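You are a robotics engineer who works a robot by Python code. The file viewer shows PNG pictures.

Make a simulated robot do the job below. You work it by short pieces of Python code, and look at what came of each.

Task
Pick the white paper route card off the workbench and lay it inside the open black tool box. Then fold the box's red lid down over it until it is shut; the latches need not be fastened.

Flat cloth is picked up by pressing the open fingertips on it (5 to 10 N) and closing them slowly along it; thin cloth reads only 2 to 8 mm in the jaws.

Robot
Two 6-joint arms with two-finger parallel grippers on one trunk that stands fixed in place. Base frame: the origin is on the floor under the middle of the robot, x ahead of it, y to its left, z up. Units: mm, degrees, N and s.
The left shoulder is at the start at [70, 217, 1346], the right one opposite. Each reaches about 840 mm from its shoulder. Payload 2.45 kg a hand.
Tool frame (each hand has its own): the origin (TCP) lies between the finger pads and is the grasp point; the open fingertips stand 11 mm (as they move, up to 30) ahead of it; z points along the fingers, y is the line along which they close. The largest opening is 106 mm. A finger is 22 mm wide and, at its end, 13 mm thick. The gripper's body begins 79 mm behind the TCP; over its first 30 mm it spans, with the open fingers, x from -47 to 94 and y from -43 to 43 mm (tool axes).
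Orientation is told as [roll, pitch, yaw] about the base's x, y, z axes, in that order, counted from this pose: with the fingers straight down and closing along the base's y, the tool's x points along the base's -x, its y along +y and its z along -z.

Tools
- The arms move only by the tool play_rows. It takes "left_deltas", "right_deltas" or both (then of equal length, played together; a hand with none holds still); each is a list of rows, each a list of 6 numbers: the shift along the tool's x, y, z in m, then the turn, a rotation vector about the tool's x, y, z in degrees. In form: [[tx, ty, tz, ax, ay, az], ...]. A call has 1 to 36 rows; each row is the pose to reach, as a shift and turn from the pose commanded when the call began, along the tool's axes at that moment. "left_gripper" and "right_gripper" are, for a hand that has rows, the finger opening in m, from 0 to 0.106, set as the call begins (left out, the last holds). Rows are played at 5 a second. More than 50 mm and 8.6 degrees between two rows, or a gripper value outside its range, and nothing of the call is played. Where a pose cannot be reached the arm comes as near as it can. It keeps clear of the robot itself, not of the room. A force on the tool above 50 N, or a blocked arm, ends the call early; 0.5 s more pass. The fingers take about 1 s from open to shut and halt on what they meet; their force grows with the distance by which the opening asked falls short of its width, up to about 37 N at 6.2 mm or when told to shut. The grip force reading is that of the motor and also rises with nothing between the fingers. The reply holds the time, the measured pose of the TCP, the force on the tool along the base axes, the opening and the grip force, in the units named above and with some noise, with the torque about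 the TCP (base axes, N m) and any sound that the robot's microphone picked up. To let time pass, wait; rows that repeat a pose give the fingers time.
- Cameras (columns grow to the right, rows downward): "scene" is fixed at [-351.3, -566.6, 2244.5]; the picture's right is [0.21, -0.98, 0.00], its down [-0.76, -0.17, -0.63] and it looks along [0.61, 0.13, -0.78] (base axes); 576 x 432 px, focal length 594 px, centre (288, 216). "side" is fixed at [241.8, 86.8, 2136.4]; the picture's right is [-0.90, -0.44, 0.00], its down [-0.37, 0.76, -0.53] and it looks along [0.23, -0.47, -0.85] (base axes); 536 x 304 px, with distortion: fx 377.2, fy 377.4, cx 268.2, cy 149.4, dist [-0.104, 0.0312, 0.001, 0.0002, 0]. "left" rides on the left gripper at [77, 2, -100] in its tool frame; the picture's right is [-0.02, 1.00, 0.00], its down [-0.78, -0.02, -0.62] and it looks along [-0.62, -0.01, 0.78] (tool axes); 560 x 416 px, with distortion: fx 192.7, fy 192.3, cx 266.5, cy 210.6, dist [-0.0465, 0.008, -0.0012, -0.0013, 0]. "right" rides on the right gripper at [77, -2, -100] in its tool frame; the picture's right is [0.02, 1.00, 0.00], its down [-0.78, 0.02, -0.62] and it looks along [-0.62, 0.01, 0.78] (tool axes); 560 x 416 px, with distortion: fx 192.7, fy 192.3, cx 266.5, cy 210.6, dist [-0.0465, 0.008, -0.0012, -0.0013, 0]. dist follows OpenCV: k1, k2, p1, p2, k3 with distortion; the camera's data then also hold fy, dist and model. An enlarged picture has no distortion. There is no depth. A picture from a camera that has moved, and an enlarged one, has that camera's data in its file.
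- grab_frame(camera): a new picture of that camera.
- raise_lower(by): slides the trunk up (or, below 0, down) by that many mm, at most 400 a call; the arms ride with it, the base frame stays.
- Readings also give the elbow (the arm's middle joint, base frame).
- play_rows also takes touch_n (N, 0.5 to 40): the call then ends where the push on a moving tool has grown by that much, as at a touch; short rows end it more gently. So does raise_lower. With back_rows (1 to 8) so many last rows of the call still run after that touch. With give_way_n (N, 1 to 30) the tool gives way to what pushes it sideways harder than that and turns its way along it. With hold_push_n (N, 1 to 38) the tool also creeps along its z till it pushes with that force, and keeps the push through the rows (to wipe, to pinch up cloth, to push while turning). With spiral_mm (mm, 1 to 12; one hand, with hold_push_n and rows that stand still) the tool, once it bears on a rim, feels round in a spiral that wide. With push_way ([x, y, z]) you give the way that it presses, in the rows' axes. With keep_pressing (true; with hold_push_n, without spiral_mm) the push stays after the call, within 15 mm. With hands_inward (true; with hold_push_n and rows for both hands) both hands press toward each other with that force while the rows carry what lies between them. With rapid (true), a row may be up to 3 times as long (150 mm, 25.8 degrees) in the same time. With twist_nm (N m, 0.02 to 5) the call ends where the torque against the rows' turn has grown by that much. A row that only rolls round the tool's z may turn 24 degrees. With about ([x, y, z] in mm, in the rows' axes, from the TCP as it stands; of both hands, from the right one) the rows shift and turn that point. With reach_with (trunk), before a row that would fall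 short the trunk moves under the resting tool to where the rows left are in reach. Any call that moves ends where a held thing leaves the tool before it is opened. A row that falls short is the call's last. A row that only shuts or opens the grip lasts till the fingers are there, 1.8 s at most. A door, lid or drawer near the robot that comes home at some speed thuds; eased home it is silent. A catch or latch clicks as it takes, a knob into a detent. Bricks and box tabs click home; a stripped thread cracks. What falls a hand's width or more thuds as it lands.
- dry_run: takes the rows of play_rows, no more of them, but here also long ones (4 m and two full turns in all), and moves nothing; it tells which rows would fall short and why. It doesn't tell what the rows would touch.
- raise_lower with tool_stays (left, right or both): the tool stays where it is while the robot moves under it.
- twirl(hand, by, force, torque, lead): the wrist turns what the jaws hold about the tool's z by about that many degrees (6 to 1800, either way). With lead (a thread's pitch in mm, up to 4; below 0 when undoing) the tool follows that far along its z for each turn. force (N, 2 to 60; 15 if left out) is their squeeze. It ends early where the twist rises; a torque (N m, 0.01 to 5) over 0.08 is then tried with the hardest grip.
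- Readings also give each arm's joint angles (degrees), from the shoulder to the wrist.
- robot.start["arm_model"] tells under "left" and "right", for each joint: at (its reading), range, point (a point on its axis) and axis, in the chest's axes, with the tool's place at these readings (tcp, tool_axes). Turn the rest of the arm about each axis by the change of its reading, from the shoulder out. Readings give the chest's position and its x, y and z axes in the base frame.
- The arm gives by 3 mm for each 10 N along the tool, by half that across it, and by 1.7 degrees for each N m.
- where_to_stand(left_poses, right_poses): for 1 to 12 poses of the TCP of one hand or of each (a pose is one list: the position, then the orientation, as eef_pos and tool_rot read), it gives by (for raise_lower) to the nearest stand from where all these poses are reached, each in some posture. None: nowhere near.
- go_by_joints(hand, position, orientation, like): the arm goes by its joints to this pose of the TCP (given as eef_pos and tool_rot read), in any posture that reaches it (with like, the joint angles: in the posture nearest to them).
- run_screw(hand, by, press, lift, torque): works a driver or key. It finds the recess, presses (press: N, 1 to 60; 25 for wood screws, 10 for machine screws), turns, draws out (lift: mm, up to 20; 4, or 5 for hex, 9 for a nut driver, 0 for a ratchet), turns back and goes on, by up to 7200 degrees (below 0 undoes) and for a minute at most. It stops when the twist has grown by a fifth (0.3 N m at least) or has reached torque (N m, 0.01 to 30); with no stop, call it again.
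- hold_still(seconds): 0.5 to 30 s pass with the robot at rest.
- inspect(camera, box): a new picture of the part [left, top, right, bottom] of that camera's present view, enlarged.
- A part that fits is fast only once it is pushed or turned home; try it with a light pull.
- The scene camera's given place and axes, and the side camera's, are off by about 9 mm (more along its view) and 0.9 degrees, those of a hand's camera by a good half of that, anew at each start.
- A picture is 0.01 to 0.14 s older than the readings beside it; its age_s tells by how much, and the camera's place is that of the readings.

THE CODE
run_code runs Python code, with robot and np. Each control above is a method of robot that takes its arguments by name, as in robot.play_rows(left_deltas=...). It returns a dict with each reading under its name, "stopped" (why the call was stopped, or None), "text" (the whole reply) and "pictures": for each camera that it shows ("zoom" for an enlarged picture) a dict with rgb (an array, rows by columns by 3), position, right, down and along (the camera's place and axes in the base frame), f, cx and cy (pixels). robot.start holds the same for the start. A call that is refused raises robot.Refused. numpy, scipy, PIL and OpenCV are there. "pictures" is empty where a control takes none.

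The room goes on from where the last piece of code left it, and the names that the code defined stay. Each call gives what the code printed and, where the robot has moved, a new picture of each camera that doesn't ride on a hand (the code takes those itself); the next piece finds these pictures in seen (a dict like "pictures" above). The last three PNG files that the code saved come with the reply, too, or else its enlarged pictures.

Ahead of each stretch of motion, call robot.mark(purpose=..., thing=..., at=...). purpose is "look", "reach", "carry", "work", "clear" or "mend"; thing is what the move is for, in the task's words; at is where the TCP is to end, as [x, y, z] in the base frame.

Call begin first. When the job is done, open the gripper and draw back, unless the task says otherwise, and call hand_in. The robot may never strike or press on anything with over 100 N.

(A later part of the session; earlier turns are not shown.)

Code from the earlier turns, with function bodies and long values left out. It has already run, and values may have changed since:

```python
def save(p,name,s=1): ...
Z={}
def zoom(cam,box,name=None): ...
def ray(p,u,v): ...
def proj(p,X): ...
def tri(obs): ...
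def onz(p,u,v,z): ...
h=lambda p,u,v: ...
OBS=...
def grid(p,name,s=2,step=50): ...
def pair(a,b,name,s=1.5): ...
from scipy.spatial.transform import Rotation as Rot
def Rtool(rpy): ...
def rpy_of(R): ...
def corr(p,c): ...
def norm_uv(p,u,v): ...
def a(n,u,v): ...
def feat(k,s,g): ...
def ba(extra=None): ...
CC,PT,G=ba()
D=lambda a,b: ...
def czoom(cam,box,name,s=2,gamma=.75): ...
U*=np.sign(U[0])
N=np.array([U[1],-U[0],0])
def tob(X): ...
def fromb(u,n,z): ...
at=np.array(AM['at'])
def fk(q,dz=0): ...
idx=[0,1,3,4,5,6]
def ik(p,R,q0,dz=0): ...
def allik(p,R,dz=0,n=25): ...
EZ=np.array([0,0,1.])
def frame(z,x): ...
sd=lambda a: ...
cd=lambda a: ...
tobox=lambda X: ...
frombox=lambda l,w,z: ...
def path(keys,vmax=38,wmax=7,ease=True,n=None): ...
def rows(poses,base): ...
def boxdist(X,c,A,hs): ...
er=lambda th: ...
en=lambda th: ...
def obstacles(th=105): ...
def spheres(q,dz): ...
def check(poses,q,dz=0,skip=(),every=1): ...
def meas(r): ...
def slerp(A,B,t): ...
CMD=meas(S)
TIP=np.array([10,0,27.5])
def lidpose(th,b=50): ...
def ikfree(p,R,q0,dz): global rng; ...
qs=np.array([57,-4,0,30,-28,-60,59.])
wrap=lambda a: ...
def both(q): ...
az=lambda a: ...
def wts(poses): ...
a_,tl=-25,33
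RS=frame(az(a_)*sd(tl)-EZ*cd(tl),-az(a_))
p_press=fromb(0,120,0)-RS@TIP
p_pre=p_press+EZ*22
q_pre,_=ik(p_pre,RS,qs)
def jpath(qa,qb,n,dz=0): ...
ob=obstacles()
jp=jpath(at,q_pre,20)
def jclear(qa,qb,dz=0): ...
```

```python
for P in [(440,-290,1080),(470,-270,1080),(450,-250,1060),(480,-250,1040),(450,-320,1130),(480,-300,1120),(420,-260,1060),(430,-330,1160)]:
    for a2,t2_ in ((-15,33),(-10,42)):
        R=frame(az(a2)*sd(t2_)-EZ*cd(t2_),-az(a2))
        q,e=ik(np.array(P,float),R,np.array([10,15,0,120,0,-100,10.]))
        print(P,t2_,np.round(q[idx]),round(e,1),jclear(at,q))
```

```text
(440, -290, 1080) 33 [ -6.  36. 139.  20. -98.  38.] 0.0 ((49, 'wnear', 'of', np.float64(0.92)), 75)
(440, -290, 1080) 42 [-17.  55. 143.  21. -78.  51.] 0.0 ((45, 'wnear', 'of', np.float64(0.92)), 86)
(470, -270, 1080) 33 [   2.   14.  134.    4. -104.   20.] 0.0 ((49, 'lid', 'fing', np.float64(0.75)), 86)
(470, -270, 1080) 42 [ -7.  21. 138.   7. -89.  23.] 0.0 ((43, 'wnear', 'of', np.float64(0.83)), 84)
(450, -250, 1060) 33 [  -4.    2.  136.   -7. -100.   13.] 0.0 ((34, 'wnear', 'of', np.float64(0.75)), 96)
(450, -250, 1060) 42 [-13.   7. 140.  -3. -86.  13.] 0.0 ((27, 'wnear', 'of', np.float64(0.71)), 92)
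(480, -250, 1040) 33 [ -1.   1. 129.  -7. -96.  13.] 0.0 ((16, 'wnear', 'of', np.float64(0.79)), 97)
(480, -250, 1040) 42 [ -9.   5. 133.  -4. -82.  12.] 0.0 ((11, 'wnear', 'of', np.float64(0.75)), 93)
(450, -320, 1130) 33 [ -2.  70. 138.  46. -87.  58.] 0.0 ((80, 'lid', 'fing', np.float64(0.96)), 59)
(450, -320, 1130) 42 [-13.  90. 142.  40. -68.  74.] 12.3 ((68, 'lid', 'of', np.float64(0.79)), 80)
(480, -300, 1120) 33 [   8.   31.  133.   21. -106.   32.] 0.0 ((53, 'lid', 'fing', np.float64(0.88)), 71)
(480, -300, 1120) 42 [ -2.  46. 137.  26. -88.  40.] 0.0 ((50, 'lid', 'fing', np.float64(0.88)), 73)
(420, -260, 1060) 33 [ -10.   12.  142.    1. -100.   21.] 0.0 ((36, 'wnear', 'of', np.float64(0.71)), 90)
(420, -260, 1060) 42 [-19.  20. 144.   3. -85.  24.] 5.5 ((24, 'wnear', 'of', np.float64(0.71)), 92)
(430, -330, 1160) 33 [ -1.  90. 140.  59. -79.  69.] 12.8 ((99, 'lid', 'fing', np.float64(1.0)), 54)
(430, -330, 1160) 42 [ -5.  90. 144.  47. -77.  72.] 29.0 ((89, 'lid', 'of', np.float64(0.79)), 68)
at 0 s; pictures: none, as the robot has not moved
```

```python
RW=frame(az(-15)*sd(28)-EZ*cd(28),-az(-15));pW=np.array([450,-318,1105.])
qW,e=ik(pW,RW,np.array([5,45,0,130,30,-100,40.]));print(qW,e,jclear(at,qW))
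reach2=path([(pW,RW),(np.array([560,-235,1030.]),slerp(RW,RS,.6)),(p_pre+EZ*28+np.array([-45,15,0]),RS),(p_pre,RS)])
q=check(reach2,qW)
```

```text
[  1.2  53.3   0.  134.3  40.4 -97.4  46.9] 1.414151439285457e-13 ((66, 'wnear', 'of', np.float64(1.0)), 58)
0 [ 455.1 -312.5 1100.8] [   3   45  133   34 -102   42] dq 8 err 0.0 72 lid fing
1 [ 467.7 -299.1 1090.6] [   5   30  131   21 -107   32] dq 15 err 0.0 65 lid fing
2 [ 488.4 -278.6 1074.4] [   7   14  127    5 -107   21] dq 16 err 0.0 63 lid fing
3 [ 513.4 -258.  1056.6] [   9    2  121   -7 -102   16] dq 12 err 0.0 70 lid fing
4 [ 541.7 -241.6 1039.4] [ 12  -4 114 -14 -96  15] dq 7 err 0.0 74 lid fing
5 [ 573.8 -231.9 1023.7] [ 15  -6 105 -17 -91  17] dq 9 err 0.0 78 lid body
6 [ 607.9 -229.5 1009.7] [ 20  -6  96 -18 -86  20] dq 10 err 0.0 68 lid body
7 [ 642.  -232.5  995.8] [ 25  -5  85 -18 -81  23] dq 10 err 0.0 61 lid body
8 [ 674.8 -239.5  980.2] [ 31  -4  74 -18 -75  26] dq 12 err 0.0 53 bench fing
9 [ 700.4 -247.5  965. ] [ 37  -2  63 -17 -69  28] dq 11 err 0.0 38 bench fing
10 [ 715.3 -252.8  955.3] [ 40  -2  55 -16 -65  29] dq 8 err 0.0 28 bench fing
11 [ 720.2 -254.6  952. ] [ 42  -1  52 -16 -64  29] dq 3 err 0.0 25 bench fing
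at 0 s; pictures: none, as the robot has not moved
```

```python
L=lambda a:[float(x) for x in a]
def show(r):
    global LAST
    LAST=r
    print('t',r['t'],'stopped',r['stopped'])
    for k in ['right_eef_pos','right_tool_rot','right_ft_force','right_ft_torque','right_finger_gap','right_grip_force','right_joint angles','chest position']: print(' ',k,r.get(k))
    for ln in r['text'].splitlines():
        if not ln.startswith(('left_','right_','t:','chest','trunk')): print('  >',ln)
robot.mark(purpose='reach',thing='white paper route card',at=L(p_press))
r=robot.go_by_joints(hand='right',position=L(pW),orientation=L(rpy_of(RW)),like=L(qW));show(r)
CMD=(pW,RW)
print(robot.dry_run(right_deltas=rows(reach2,CMD))['text'])
```

```text
t 3.0 stopped None
  right_eef_pos [450.8, -317.9, 1104.7]
  right_tool_rot [0.1, -28.0, -15.0]
  right_ft_force [-0.6, 0.8, 0.9]
  right_ft_torque [0.03, 0.0, 0.01]
  right_finger_gap 106.1
  right_grip_force 0.0
  right_joint angles [0.6, 55.9, 0.0, 134.9, 42.2, -96.1, 48.8]
  chest position [3.0, 1.1, 1345.6]
every row is in reach
at 3 s; pictures: scene, side
```

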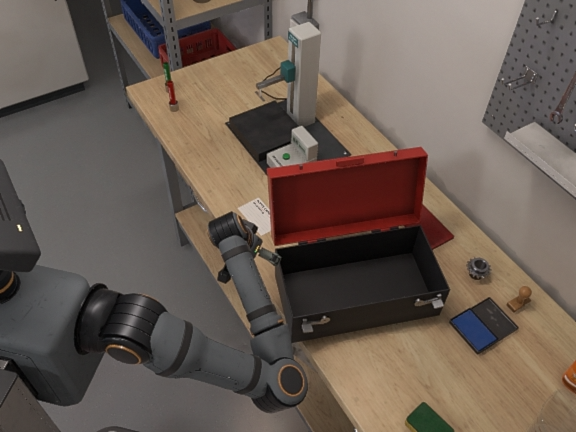

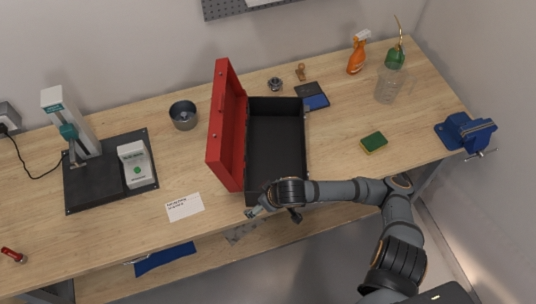

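```python
def grab(cam):
    p=robot.grab_frame(camera=cam)['pictures'][cam];p['cam']=cam;return corr(p,CC[cam])
def zoom_on(cam,X,name,m=12,s=2,marks=None):
    g=grab(cam);uv=proj(g,X);H,W=g['rgb'].shape[:2]
    b=[max(0,uv[:,0].min()-m),max(0,uv[:,1].min()-m),min(W,uv[:,0].max()+m),min(H,uv[:,1].max()+m)]
    q=czoom(cam,b,name,s);print(name,np.round(proj(q,X)*s).tolist());return q
CK=['card_TL','card_TR','card_BR','card_BL']
w1=zoom_on('right',[PT[k] for k in CK],'right_w1',m=20)
save(grab('right'),'r.png',2)
w2=czoom('scene',[262,140,460,345],'scene_box2')
for u in (0,-30,-60):
  for a3 in (-25,-20,-15,-10,-5):
    zp=az(a3);RP=frame(zp,-U);pp=fromb(u,-9,2)-28*zp;p_sl=fromb(u,15,0)-RS@TIP
    qa,_=ik(p_sl+EZ*20,RS,q_pre);qb,_=ik(pp-45*zp,RP,np.array([0,-10,0,70,10,25,-110.]))
    seq=[reach2[3],reach2[7],(p_press,RS),(p_sl,RS),(p_sl+EZ*20,RS)]+jpath(qa,qb,20)+[(pp,RP)]
    print(u,a3,np.round(qb[idx]),robot.dry_run(right_deltas=rows(seq,CMD))['text'])
```

```text
right_w1 [[639.0, 596.0], [205.0, 455.0], [430.0, 245.0], [901.0, 431.0]]
0 -25 [   1.  -21.   61.   35.   44. -140.] right hand would fall short: row 4, 5, 6, 7, 8, 9, 10, 11, 12, 13, 14, 15, 16, 17, 18, 19, 20, 21, 22, 23, 24, 25, 26 (row 4: the arm would meet the robot's body; short by 5.0 mm and 0.0 degrees; the last pose is in reach with the trunk moved by -800.0 mm; with reach_with the robot looks for a place from which the rows are in reach)
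0 -20 [  -2.  -19.   66.   31.   37. -136.] right hand would fall short: row 4, 5, 6, 7, 8, 9, 10, 11, 12, 13, 14, 15, 16, 17, 18, 19, 20, 21, 22, 23, 24, 25, 26 (row 4: the arm would meet the robot's body; short by 5.0 mm and 0.0 degrees; the last pose is in reach with the trunk moved by -800.0 mm; with reach_with the robot looks for a place from which the rows are in reach)
0 -15 [  -5.  -17.   70.   25.   32. -129.] right hand would fall short: row 4, 5, 6, 7, 8, 9, 10, 11, 12, 13, 14, 15, 16, 17, 18, 19, 20, 21, 22, 23, 24, 25, 26 (row 4: the arm would meet the robot's body; short by 5.0 mm and 0.0 degrees; the last pose is in reach with the trunk moved by -750.0 mm; with reach_with the robot looks for a place from which the rows are in reach)
0 -10 [  -6.  -14.   73.   18.   27. -120.] right hand would fall short: row 4, 5, 6, 7, 8, 9, 10, 11, 12, 13, 14, 15, 16, 17, 18, 19, 20, 21, 22, 23, 24, 25, 26 (row 4: the arm would meet the robot's body; short by 5.0 mm and 0.0 degrees; the last pose is in reach with the trunk moved by 50.0 mm; with reach_with the robot looks for a place from which the rows are in reach)
0 -5 [  -8.  -11.   75.    9.   24. -109.] right hand would fall short: row 4, 5, 6, 7, 8, 9, 10, 11, 12, 13, 14, 15, 16, 17, 18, 19, 20, 21, 22, 23, 24, 25, 26 (row 4: the arm would meet the robot's body; short by 5.0 mm and 0.0 degrees; another posture of the arm reaches the last pose; with reach_with the robot looks for a place from which the rows are in reach)
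-30 -25 [  -5.  -20.   68.   35.   41. -139.] right hand would fall short: row 5, 6, 7, 8, 9, 10, 11, 12, 13, 14, 15, 16, 17, 18, 19, 20, 21, 22, 23, 24, 25, 26 (row 5: the arm would meet the robot's body; short by 16.0 mm and 0.0 degrees; the last pose is in reach with the trunk moved by -800.0 mm; with reach_with the robot looks for a place from which the rows are in reach)
-30 -20 [  -7.  -18.   72.   30.   35. -134.] right hand would fall short: row 5, 6, 7, 8, 9, 10, 11, 12, 13, 14, 15, 16, 17, 18, 19, 20, 21, 22, 23, 24, 25, 26 (row 5: the arm would meet the robot's body; short by 16.0 mm and 0.0 degrees; the last pose is in reach with the trunk moved by -750.0 mm; with reach_with the robot looks for a place from which the rows are in reach)
-30 -15 [  -9.  -15.   75.   25.   30. -127.] right hand would fall short: row 5, 6, 7, 8, 9, 10, 11, 12, 13, 14, 15, 16, 17, 18, 19, 20, 21, 22, 23, 24, 25, 26 (row 5: the arm would meet the robot's body; short by 16.0 mm and 0.0 degrees; the last pose is in reach with the trunk moved by -750.0 mm; with reach_with the robot looks for a place from which the rows are in reach)
-30 -10 [ -11.  -12.   78.   18.   26. -118.] right hand would fall short: row 5, 6, 7, 8, 9, 10, 11, 12, 13, 14, 15, 16, 17, 18, 19, 20, 21, 22, 23, 24, 25, 26 (row 5: the arm would meet the robot's body; short by 16.0 mm and 0.0 degrees; another posture of the arm reaches the last pose; with reach_with the robot looks for a place from which the rows are in reach)
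-30 -5 [ -12.   -8.   79.    8.   23. -106.] right hand would fall short: row 5, 6, 7, 8, 9, 10, 11, 12, 13, 14, 15, 16, 17, 18, 19, 20, 21, 22, 23, 24, 25, 26 (row 5: the arm would meet the robot's body; short by 16.0 mm and 0.0 degrees; another posture of the arm reaches the last pose; with reach_with the robot looks for a place from which the rows are in reach)
-60 -25 [ -10.  -18.   74.   34.   39. -138.] right hand would fall short: row 9, 10, 11, 12, 13, 14, 15, 16, 17, 18, 19, 20, 21, 22, 23, 24, 25, 26 (row 9: the arm would meet the robot's body; short by 9.0 mm and 5.0 degrees; the last pose is in reach with the trunk moved by -800.0 mm; with reach_with the robot looks for a place from which the rows are in reach)
-60 -20 [ -12.  -16.   78.   30.   33. -132.] right hand would fall short: row 11, 12, 13, 14, 15, 16, 17, 18, 19, 20, 21, 22, 23, 24, 25, 26 (row 11: the arm would meet the robot's body; short by 14.0 mm and 8.0 degrees; the last pose is in reach with the trunk moved by 100.0 mm; with reach_with the robot looks for a place from which the rows are in reach)
-60 -15 [ -14.  -13.   80.   25.   29. -125.] right hand would fall short: row 15, 16, 17, 18, 19, 20, 21, 22, 23, 24, 25, 26 (row 15: the arm would meet the robot's body; short by 6.0 mm and 7.0 degrees; another posture of the arm reaches the last pose; with reach_with the robot looks for a place from which the rows are in reach)
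-60 -10 [ -15.   -9.   82.   18.   25. -115.] every row is in reach
-60 -5 [ -16.   -5.   83.    9.   23. -104.] every row is in reach
at 3 s; pictures: scene, side, right_w1.png, r.png, scene_box2.png
```

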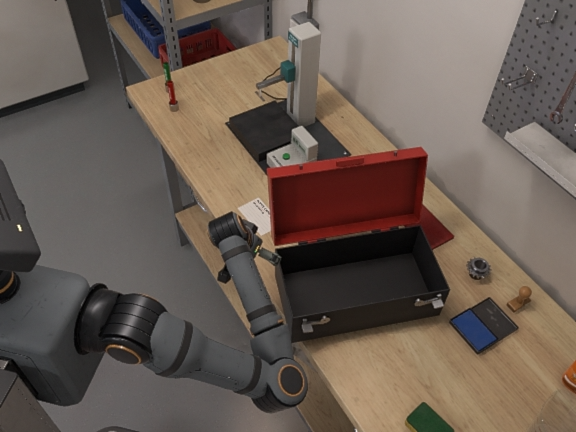

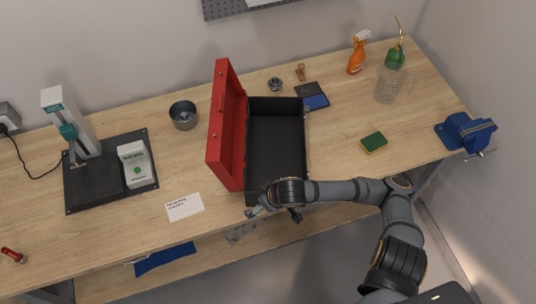

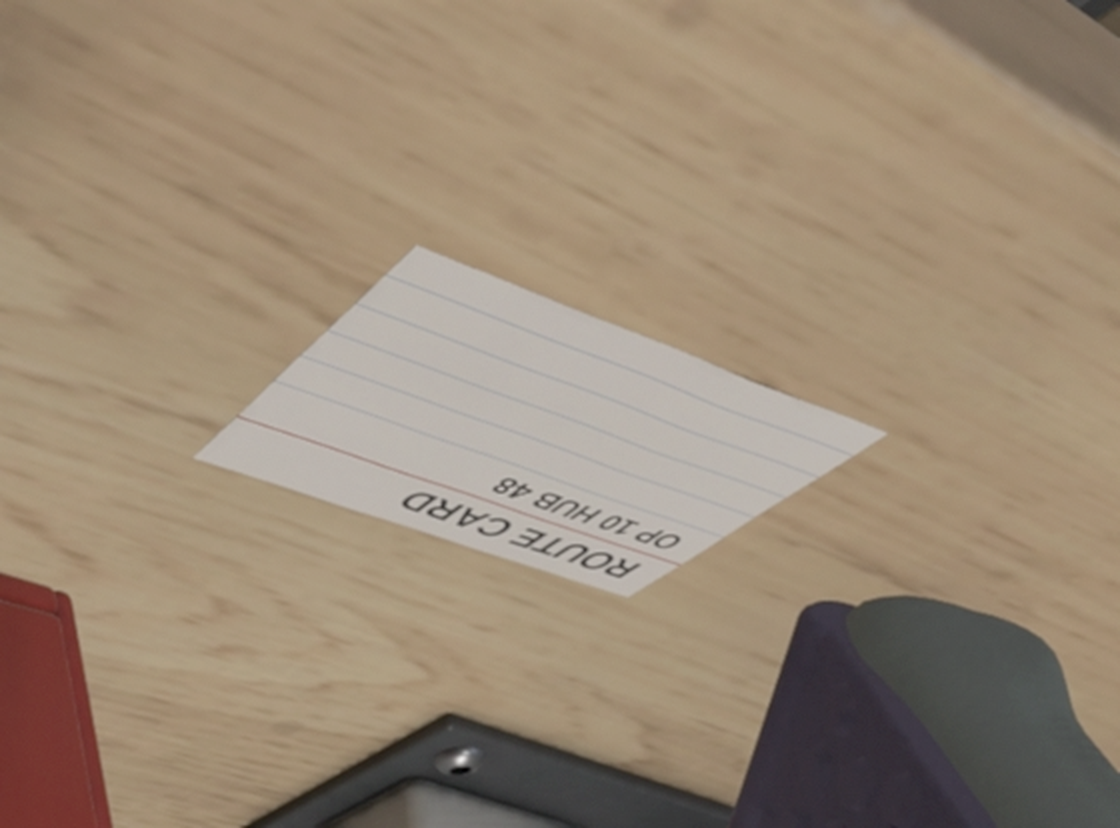

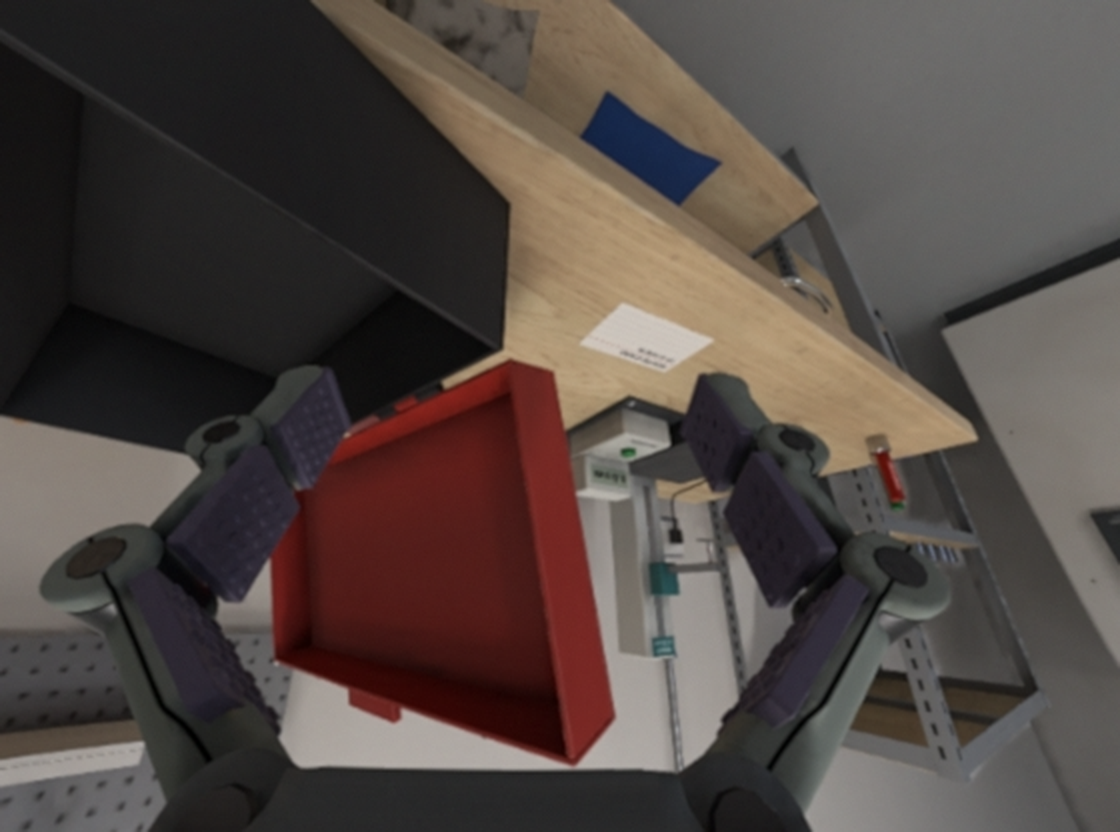

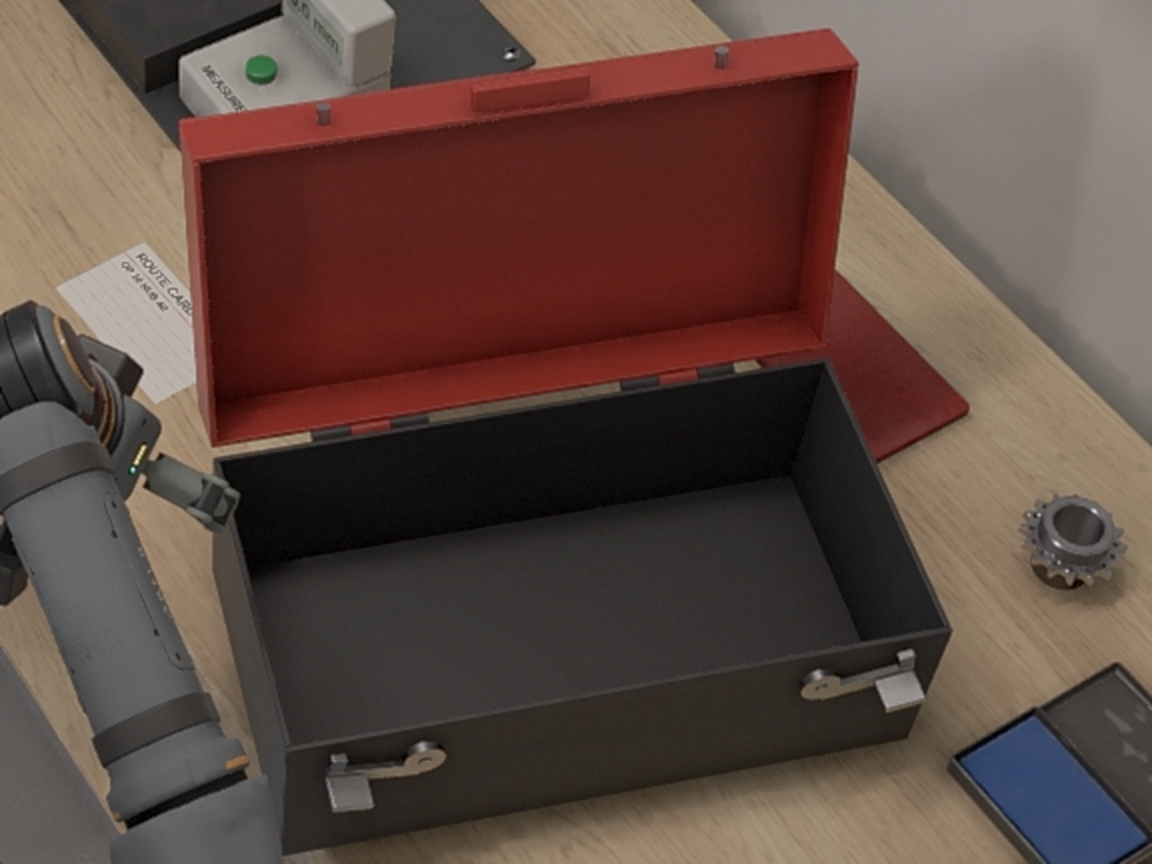

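```python
for k in [k for k in PT if k.startswith('tab')]: pass
for k,uv in zip(CK,[(627,597),(194,457),(417,245),(888,433)]): OBS[k].append(h(Z['right_w1'],*uv))
OBS['rim_latch_near'].append(h(Z['scene_box2'],285,748))
OBS['tab_top_near']=[h(Z['side_tab'],497,380),h(Z['scene_tab'],147,358),h(Z['right_tab'],780,420)]
OBS['tab_top_far']=[h(Z['side_tab'],524,113),h(Z['scene_tab'],714,275),h(Z['right_tab'],304,535)]
CC,PT,G=ba()
cardc=np.mean([PT[k] for k in CK],0);print(tob(cardc))
def RSl(a,tl=33): return frame(az(a)*sd(tl)-EZ*cd(tl),-az(a))
RS=RSl(-30);RS2=RSl(-10)
p_press=cardc+N*10-RS@TIP;p_pre=p_press+EZ*14
p_sl=fromb(-58,22,0)-RS2@TIP
reach2=path([(pW,RW),(np.array([560,-240,1030.]),slerp(RW,RS,.5)),(p_pre+EZ*32+np.array([-45,15,0]),slerp(RW,RS,.92)),(p_pre,RS)],vmax=34)
q=check(reach2,qW)
zp=az(-8);RP=frame(zp,-U);pp=fromb(-50,-10,2)-28*zp
qa,_=ik(p_sl+EZ*20,RS2,q_pre);qb,_=ik(pp-45*zp,RP,np.array([0,-10,0,70,10,25,-110.]))
seq=reach2+[(p_press,RS),(p_sl,RS2),(p_sl+EZ*20,RS2)]+jpath(qa,qb,16)+[(pp,RP)]
print(len(seq),qa,qb,robot.dry_run(right_deltas=rows(seq,CMD))['text'])
```

```text
rms 0.4435209868997974 max 1.9158236173362746
scene [-0.28, -2.14, -7.66, 0.87, 0.36, -1.35]
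side [2.17, 2.05, 0.44, -0.21, 0.55, 0.39]
left [-0.96, -4.53, 2.06, -0.04, -0.24, 0.08]
right [6.16, -2.22, 17.55, -0.04, -0.4, 0.4]
[ 12.7  65.1 -20.2  12.7  65.9 -51.9  10.8  53.   10.6]
card_TL [ 794.1 -235.   901.3] [2.5 0.9 1.3]
card_TR [ 709.4 -330.1  901.4] [2.4 1.  1.4]
card_BR [ 652.7 -279.9  901.4] [2.  0.8 1.3]
card_BL [ 736.6 -185.   901.4] [2.2 0.9 1.2]
rim_hinge_near [ 528.3 -352.  1026.8] [2.  1.1 2. ]
rim_hinge_far [ 695.9 -708.9 1026.8] [2.8 2.2 2. ]
rim_latch_far [ 510.4 -796.5 1026.8] [2.  2.3 2. ]
rim_latch_near [ 341.5 -438.5 1026.9] [1.4 1.  2. ]
lid_in_near [ 579.4 -325.8 1230.1] [1.8 1.  1.7]
lid_out_near [ 617.8 -308.6 1220.3] [1.9 1.  1.7]
lid_in_far [ 750.8 -682.9 1230.1] [2.7 2.  1.7]
lid_out_far [ 787.3 -666.4 1220.3] [2.9 2.  1.7]
lid_low_in_near [ 532.3 -349.8 1032.6] [2.3 1.1 3.1]
floor_hinge_far [ 693.1 -708.2  905.7] [3.6 2.4 4.2]
bot_latch_near [ 341.5 -439.6  901.8] [1.5 1.2 1.9]
pin_far [ 734.2 -604.1 1237.2] [2.8 1.6 2.2]
tab_top_near [ 658.8 -470.9 1244.9] [1.6 0.8 1.2]
tab_top_far [ 687.4 -532.2 1244.9] [1.8 1.  1.2]
[ -2.1 118.   -0.2]
0 [ 454.8 -313.1 1101.1] [   3   46  134   35 -101   42] dq 8 err 0.0 72 lid fing
1 [ 466.7 -301.4 1091.5] [   5   32  131   22 -106   33] dq 14 err 0.0 65 lid fing
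2 [ 486.  -283.3 1076.4] [   7   16  127    7 -107   23] dq 15 err 0.0 61 lid fing
3 [ 509.  -264.8 1059.7] [   9    5  122   -5 -103   17] dq 12 err 0.0 66 lid fing
4 [ 534.5 -249.5 1043.6] [ 12  -2 115 -12 -98  16] dq 7 err 0.0 69 lid fing
5 [ 563.1 -239.2 1028.5] [ 15  -5 108 -16 -93  17] dq 8 err 0.0 74 lid fing
6 [ 593.9 -235.2 1015.1] [ 19  -6  99 -18 -89  21] dq 9 err 0.0 68 lid body
7 [ 625.2 -236.1 1002.3] [ 24  -5  90 -19 -84  24] dq 9 err 0.0 60 lid body
8 [ 655.9 -240.6  988.6] [ 29  -4  79 -19 -79  28] dq 10 err 0.0 58 lid body
9 [ 684.8 -247.8  972.6] [ 34  -3  68 -19 -74  31] dq 12 err 0.0 45 bench fing
10 [ 707.3 -255.1  957. ] [ 39  -2  56 -19 -68  33] dq 11 err 0.0 30 bench fing
11 [ 720.2 -259.7  947.2] [ 43  -2  48 -19 -64  35] dq 8 err 0.0 20 bench fing
12 [ 724.5 -261.3  943.9] [ 45  -1  45 -20 -62  36] dq 3 err 0.0 17 bench fing
33 [ 15.2  -1.8   0.   91.6  -7.4 -74.2   9.9] [ -14.2   -8.7    0.    81.5   14.1   24.4 -111.4] every row is in reach
at 3 s; pictures: scene, side
```

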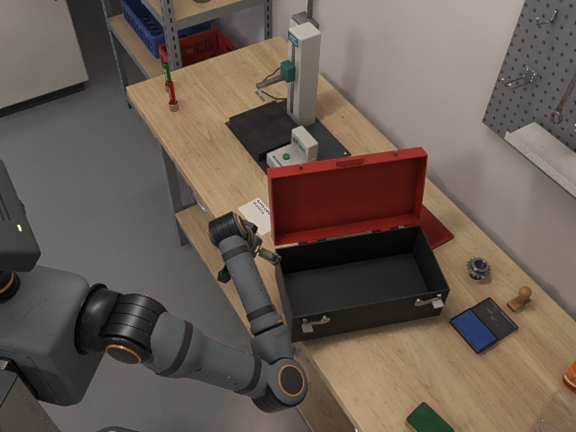

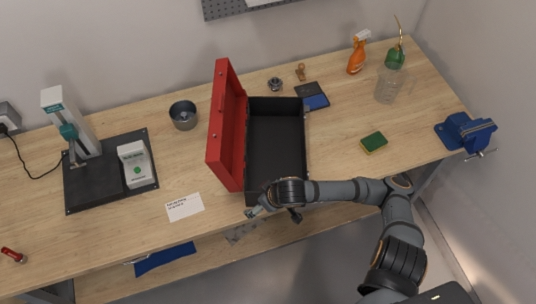

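```python
def play(poses,grip=None,**kw):
    global CMD
    if grip is not None: kw['right_gripper']=grip/1000
    r=robot.play_rows(right_deltas=rows(poses,CMD),**kw);show(r)
    CMD=poses[-1] if (r['stopped'] is None and not any(k in kw for k in ('hold_push_n','give_way_n','touch_n'))) else meas(r)
    p,R=meas(r);print('  off goal',p-poses[-1][0],np.degrees(Rot.from_matrix(R@poses[-1][1].T).as_rotvec()))
    return r
robot.mark(purpose='reach',thing='white paper route card',at=L(p_press))
r=play(reach2,grip=24)
g=grab('right');save(g,'r.png',2)
print(2*proj(g,[PT[k] for k in CK]))
```

```text
t 6.1 stopped None
  right_eef_pos [724.0, -260.3, 943.4]
  right_tool_rot [-0.2, -33.1, -29.7]
  right_ft_force [0.3, -0.6, -0.4]
  right_ft_torque [-0.03, 0.0, 0.03]
  right_finger_gap 23.6
  right_grip_force 0.1
  right_joint angles [43.2, -1.5, 0.0, 48.2, -19.3, -63.3, 34.9]
  chest position [4.9, 1.9, 1345.9]
  > right joints allow a turn about the tool's z of: [130.0, -200.0]
  off goal [-0.5  1.  -0.5] [-0.2 -0.   0.2]
[[651.7 364.3]
 [338.9 328.4]
 [243.6 122.9]
 [793.3 235. ]]
at 6 s; pictures: scene, side, r.png
```

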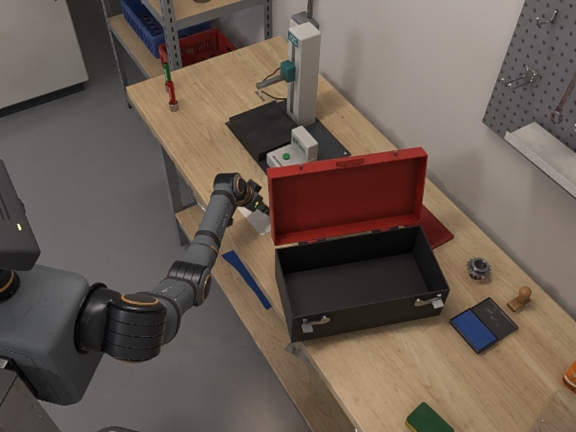

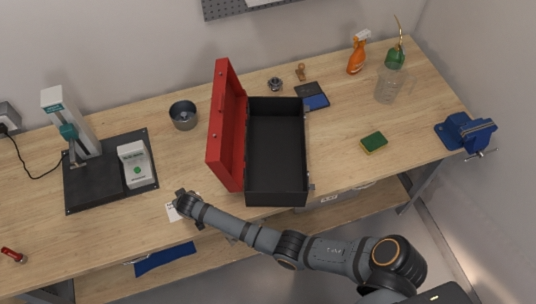

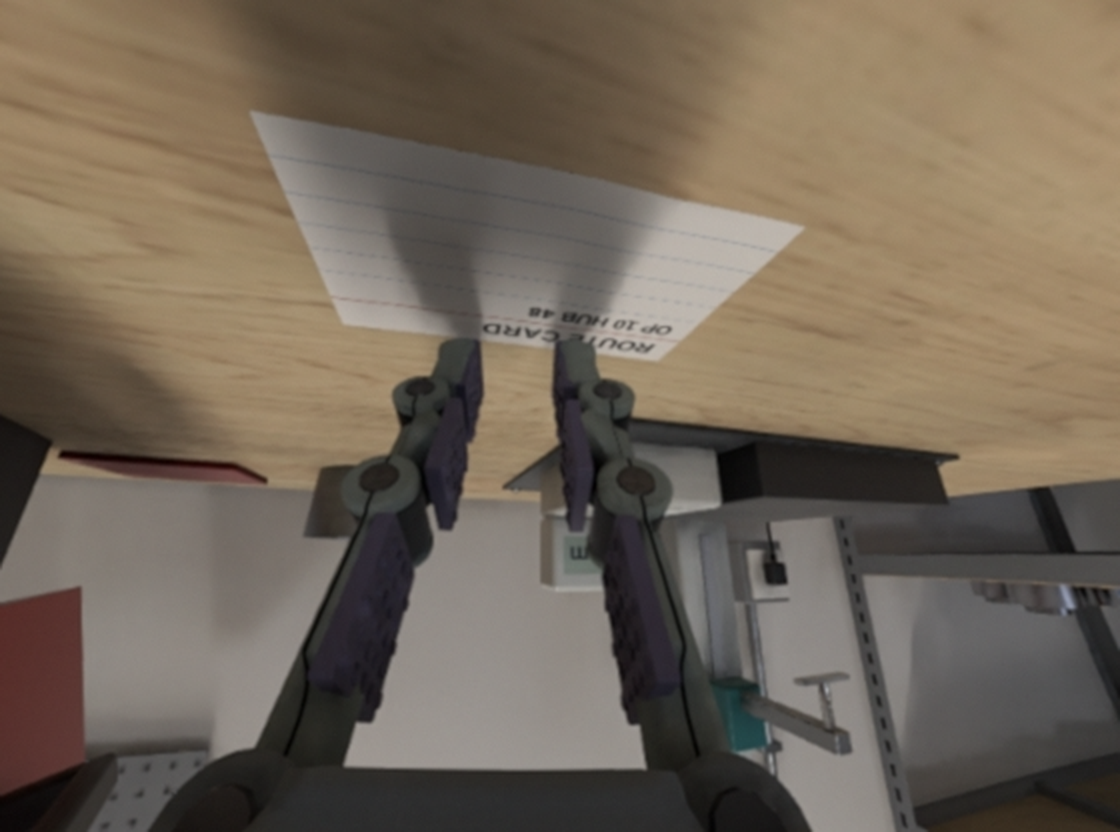

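```python
praw=robot.grab_frame(camera='right')['pictures']['right'];praw['cam']='right'
for k,uv in zip(CK,[(659,362),(343,323),(250,111),(806,228)]): OBS[k].append(h(praw,*uv))
CC,PT,G=ba()
ZT=np.mean([PT[k][2] for k in CK])
cz=lambda n:corr(Z[n],CC[Z[n]['cam']])
e1,e2,e3=cz('side_edge'),cz('left_edge'),cz('scene_edge')
E=np.array([onz(e1,u/2,v/2,ZT) for u,v in [(0,471),(500,310),(950,163)]]+[onz(e2,u/2,v/2,ZT) for u,v in [(0,262),(400,458),(730,618)]]+[onz(e3,u/2,v/2,ZT) for u,v in [(200,0),(545,505),(790,855)]]+[onz(cz('right_w1'),u/2,v/2,ZT) for u,v in [(890,0),(1120,140)]])
print(tob(E))
cardc=np.mean([PT[k] for k in CK],0);print('card',tob(cardc))
g=corr(praw,CC['right']);p,R=meas(LAST)
for uv in [(420,387),(608,390)]:
    o,d=ray(g,uv[0]/2,uv[1]/2);o=R.T@(o-p);d=R.T@d;X=o+d*(G[0]-o[0])/d[0];print('J1 in tool',X,'tip z',X[2]-G[2]+11)
print('tip',tob(p+R@TIP))
down=[(CMD[0]-EZ*d,RS) for d in [4,8,11,13,14.5,16,17.5,19,20.5]]
r=play(down,touch_n=2.5)
p,R=meas(r);print('tip',tob(p+R@TIP))
save(grab('right'),'r.png',2)
```

```text
rms 0.5248460520846794 max 1.9936263172904174
scene [4.59, -3.25, -3.21, 0.83, 0.1, -1.4]
side [4.88, -0.57, 2.2, -0.41, 0.39, 0.28]
left [-1.24, -3.96, 1.96, 0.11, -0.13, 0.05]
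right [5.21, -1.7, 17.33, 0.1, -0.02, 0.37]
[ 12.7  64.8 -20.7  12.7  65.7 -52.3  10.7  52.9  10.2]
card_TL [ 793.  -232.1  901.1] [1.  0.7 0.9]
card_TR [ 709.1 -327.8  900.9] [0.9 0.7 0.9]
card_BR [ 652.2 -277.8  901.1] [0.8 0.6 0.9]
card_BL [ 735.5 -182.4  901.3] [1.  0.6 0.9]
rim_hinge_near [ 527.6 -350.  1027. ] [1.5 1.  1.9]
rim_hinge_far [ 695.2 -705.2 1026.9] [2.  1.5 1.9]
rim_latch_far [ 510.5 -793.1 1026.9] [1.6 1.6 1.9]
rim_latch_near [ 341.1 -436.9 1027.1] [1.1 0.9 1.9]
lid_in_near [ 578.9 -324.3 1229.8] [1.6 1.  1.7]
lid_out_near [ 617.2 -306.9 1220.1] [1.7 1.  1.7]
lid_in_far [ 749.8 -679.6 1229.7] [2.3 1.4 1.7]
lid_out_far [ 786.2 -663.  1219.9] [2.4 1.4 1.7]
lid_low_in_near [ 531.4 -347.8 1033.1] [1.9 1.  3.1]
floor_hinge_far [ 693.3 -704.5  904.7] [3.1 1.8 4.2]
bot_latch_near [ 340.9 -437.8  901.6] [1.2 1.1 1.7]
pin_far [ 733.8 -601.5 1236.3] [2.5 1.3 2.2]
tab_top_near [ 658.2 -468.9 1244.5] [1.2 0.5 1.2]
tab_top_far [ 686.9 -529.9 1244.3] [1.3 0.6 1.2]
[[ 317.2    0.3   -0.4]
 [   2.9   -0.    -0.4]
 [-305.4    1.1   -0.4]
 [-240.2    1.    -0.4]
 [ -73.1    0.4   -0.4]
 [ 111.9   -1.8   -0.4]
 [ 390.1   -1.1   -0.4]
 [  -0.7   -0.5   -0.4]
 [-226.2    2.1   -0.4]
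 [ -42.8    1.3   -0.4]
 [  18.3   -0.5   -0.4]]
card [ -1.  115.7  -0.4]
J1 in tool [ 12.7 -24.3  -4.6] tip z 27.09748842262213
J1 in tool [12.7 23.  -5.1] tip z 26.65162341261127
tip [ -1.9 127.   13.4]
t 7.8 stopped stopped in row 6 (right hand): the force on the tool changed by as much as was asked; the commanded pose now lies on the row's line, as far along as the tool got
  right_eef_pos [724.9, -259.8, 931.7]
  right_tool_rot [-0.1, -33.1, -29.7]
  right_ft_force [-0.6, -0.3, 1.9]
  right_ft_torque [0.02, 0.01, 0.02]
  right_finger_gap 23.6
  right_grip_force 0.1
  right_joint angles [43.6, -1.4, 0.0, 45.4, -19.6, -61.0, 35.8]
  chest position [4.7, 1.9, 1345.9]
  > right joints allow a turn about the tool's z of: [130.0, -200.0]
  > stopped in row 6 (right hand): the force on the tool changed by as much as was asked; the commanded pose now lies on the row's line, as far along as the tool got
  off goal [0.4 1.5 8.3] [-0.1 -0.   0.2]
tip [ -0.8 127.2   1.7]
at 8 s; pictures: scene, side, r.png
```

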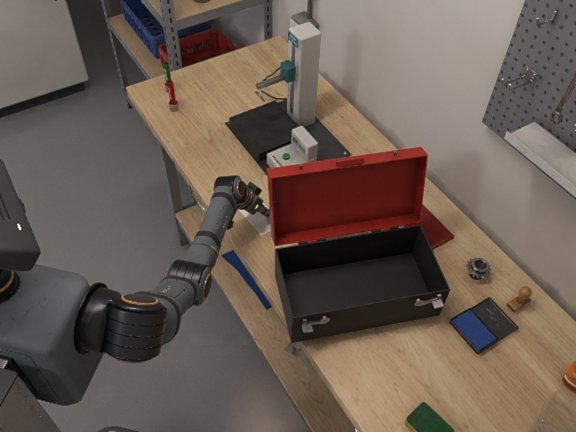

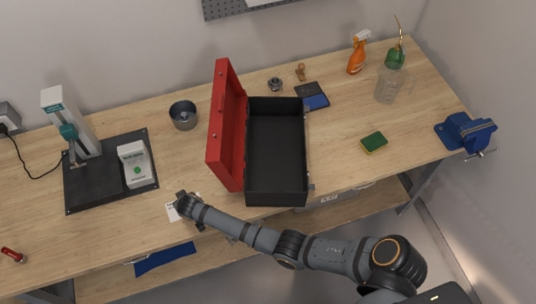

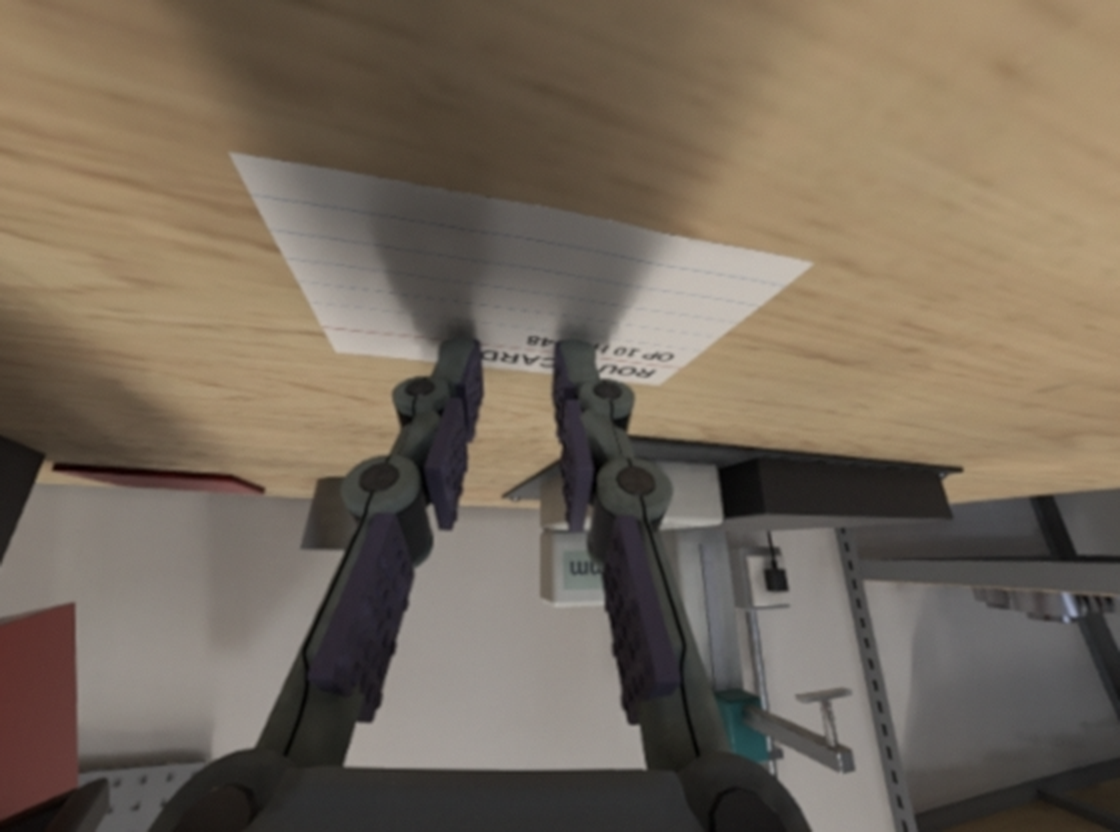

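```python
CMD=(np.array([p_pre[0],p_pre[1],931.4]),RS)
c0=CMD[0]+RS@TIP;c1=fromb(-58,25,0);c1[2]=c0[2]
n=16;i=np.arange(n);v=np.minimum(1,np.minimum(i+.4,n-1-i+.5)/3);ts=np.cumsum(v)/v.sum()
sl=[]
for t in ts:
    R=RSl(-30+20*t);sl.append((c0+(c1-c0)*t-R@TIP,R))
print(robot.dry_run(right_deltas=rows(sl,CMD))['text'])
robot.mark(purpose='work',thing='white paper route card',at=L(sl[-1][0]))
r=play(sl,hold_push_n=4,push_way=L(RS.T@-EZ))
p,R=meas(r);print('tip',tob(p+R@TIP))
save(grab('right'),'r.png',2)
s1=czoom('side',[160,180,260,250],'side_c2')
l1=czoom('left',[20,160,120,250],'left_c2')
```

```text
every row is in reach
t 11.4 stopped None
  right_eef_pos [611.4, -229.0, 931.0]
  right_tool_rot [0.1, -33.3, -10.3]
  right_ft_force [1.3, -0.9, 4.5]
  right_ft_torque [0.05, -0.09, -0.04]
  right_finger_gap 23.6
  right_grip_force 0.0
  right_joint angles [14.3, -1.4, 0.0, 89.8, -7.2, -71.2, 10.6]
  chest position [2.5, -0.3, 1345.0]
  > right joints allow a turn about the tool's z of: [160.0, -180.0]
  off goal [-0.3  0.4 -0.4] [ 0.  -0.3 -0.2]
tip [-57.8  24.7   1. ]
at 11 s; pictures: scene, side, r.png, side_c2.png, left_c2.png
```

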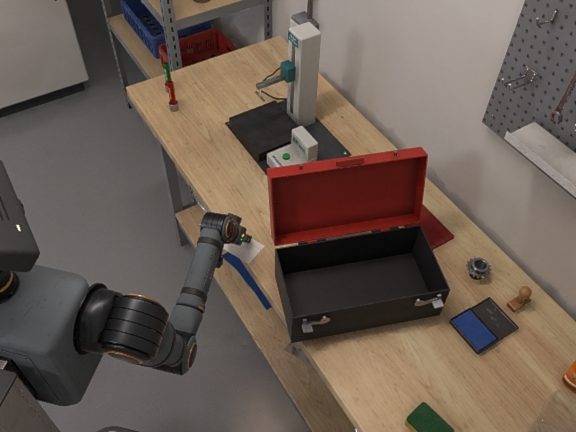

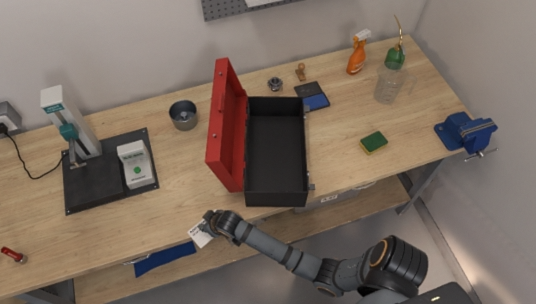

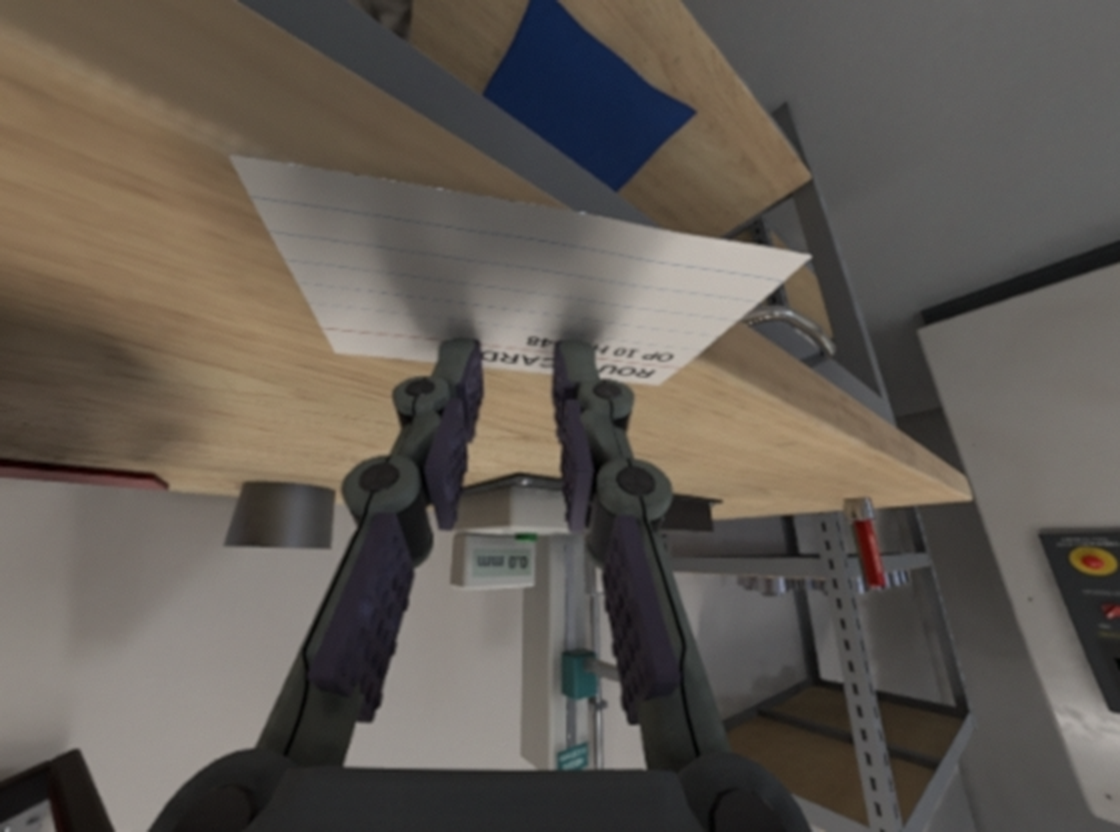

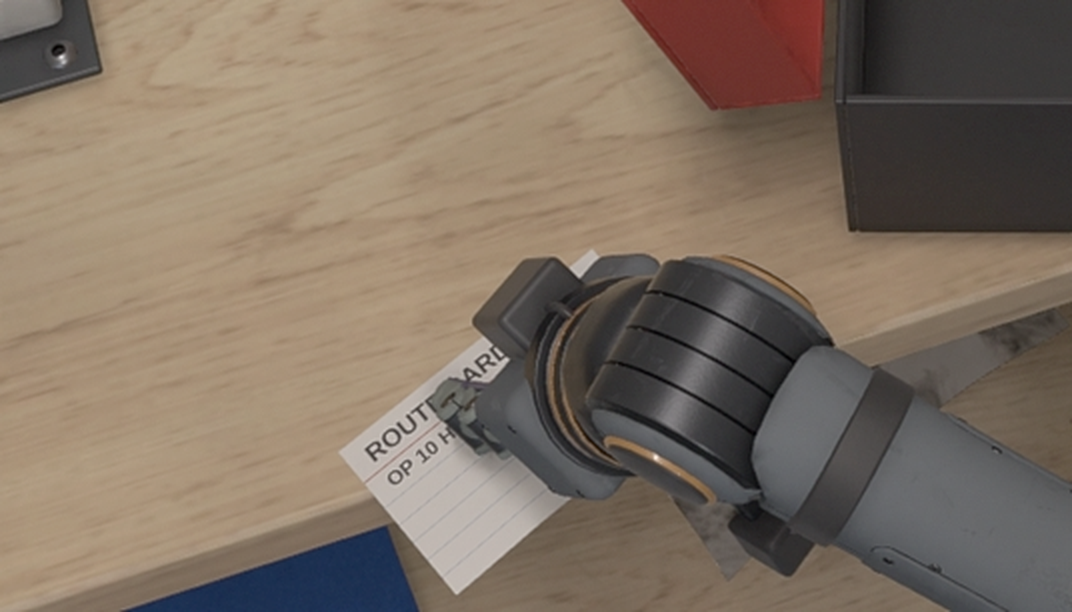

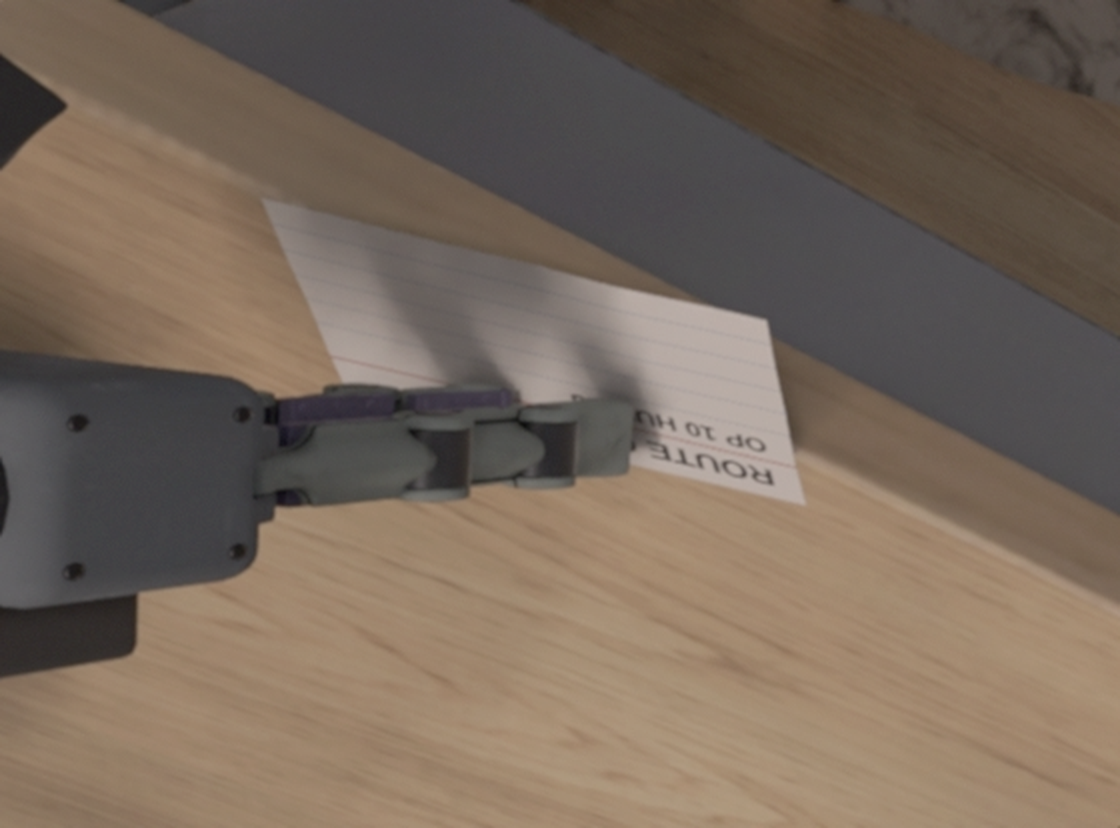

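```python
g=grab('right')
CP={}
for k,o in {'TL':[h(g,659,386),h(s1,338,451),h(l1,806,505)],'TR':[h(g,335,352),h(s1,592,248)],'BR':[h(g,229,154),h(l1,261,198)],'BL':[h(g,812,256),h(s1,456,594),h(l1,767,320)]}.items():
    X,e=tri(o);CP[k]=X;print(k,tob(X),e)
cardc=np.mean(list(CP.values()),0);print('centre',tob(cardc))
print('edge',tob([onz(g,u/2,v/2,901) for u,v in [(0,35),(200,135),(720,365),(950,490)]]),tob([onz(l1,u/2,v/2,901) for u,v in [(100,115),(830,470),(1100,603)]]))
zp=az(-8);RP=frame(zp,-U);tipP=fromb(-55,-11,1.5);pp=tipP-29*zp
print('card in tool',np.array([RP.T@(X-pp) for X in CP.values()]))
qnow=np.array(LAST['right_joint angles']);CMD=(sl[-1][0]+[0,0,-1.3],sl[-1][1])
# hand points for clearance against the card and bench
def handpts(gap):
    P=[[x,s*(gap/2+y),z] for s in (1,-1) for x in (-11,11) for y in (0,13) for z in (29,10)]
    P+=[[x,s*(gap/2+y),z] for s in (1,-1) for x in (-13,13) for y in (0,24) for z in (-5,-35,-60)]
    P+=[[x,y,z] for x in (-47,0,47) for y in (-43,0,43) for z in (-79,-110,-150)]
    P+=[[x,y,z] for x in (60,105) for y in (-22,22) for z in (-85,-135)]
    return np.array(P,float)
cu=CP['BL']-CP['BR']+CP['TL']-CP['TR'];cu[2]=0;cu/=np.linalg.norm(cu)
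cardob=(np.r_[cardc[:2],901],np.stack([cu,np.cross(EZ,cu),EZ],1),np.array([64,39,1.]))
def hclear(poses,gap,obs):
    H=handpts(gap)
    return {k:[int(boxdist(p+H@R.T,*o).min()) for p,R in poses] for k,o in obs.items()}
ppre=pp-52*zp
qa,_=ik(CMD[0]+EZ*15,CMD[1],qnow);qb,_=ik(ppre,RP,np.array([0,-10,0,70,10,25,-110.]))
jp=jpath(qa,qb,10)
print(np.array([p for p,R in jp]))
print(hclear(jp,40,{'card':cardob,'bench':ob['bench'],'wnear':ob['wnear']}))
```

```text
TL [11.  21.5  0.3] [1.1 1.9 1.7]
TR [-103.8   74.5   -2.7] [0. 0.]
BR [-131.6   -9.4    9.3] [0.5 0.5]
BL [-19.6 -47.7  -2.6] [0.5 2.1 1.8]
centre [-61.    9.7   1.1]
edge [[-158.9   -0.8   -0.5]
 [-137.8    0.4   -0.5]
 [  13.8   -5.1   -0.5]
 [ 594.3   -0.2   -0.5]] [[-174.1    1.9   -0.5]
 [  10.6    0.3   -0.5]
 [  95.8    0.4   -0.5]]
card in tool [[-32.7   1.2  94.9]
 [ 90.7   4.2  67.3]
 [ 61.9  -7.8 -16.2]
 [-50.4   4.1  21.4]]
[[ 617.7 -214.3  930.2]
 [ 620.5 -200.4  918.3]
 [ 619.8 -188.4  909.4]
 [ 615.7 -179.   903.2]
 [ 608.1 -172.6  899.3]
 [ 597.  -169.7  897.5]
 [ 582.3 -170.4  897.2]
 [ 563.8 -174.4  898.3]
 [ 541.3 -181.6  900.3]
 [ 514.8 -191.5  903. ]]
{'card': [0, 0, 0, 1, 1, 0, 0, 5, 13, 30], 'bench': [-2, -7, -12, -13, -11, -2, 7, 19, 34, 45], 'wnear': [92, 95, 98, 92, 87, 83, 81, 85, 93, 107]}
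at 11 s; pictures: none, as the robot has not moved
```

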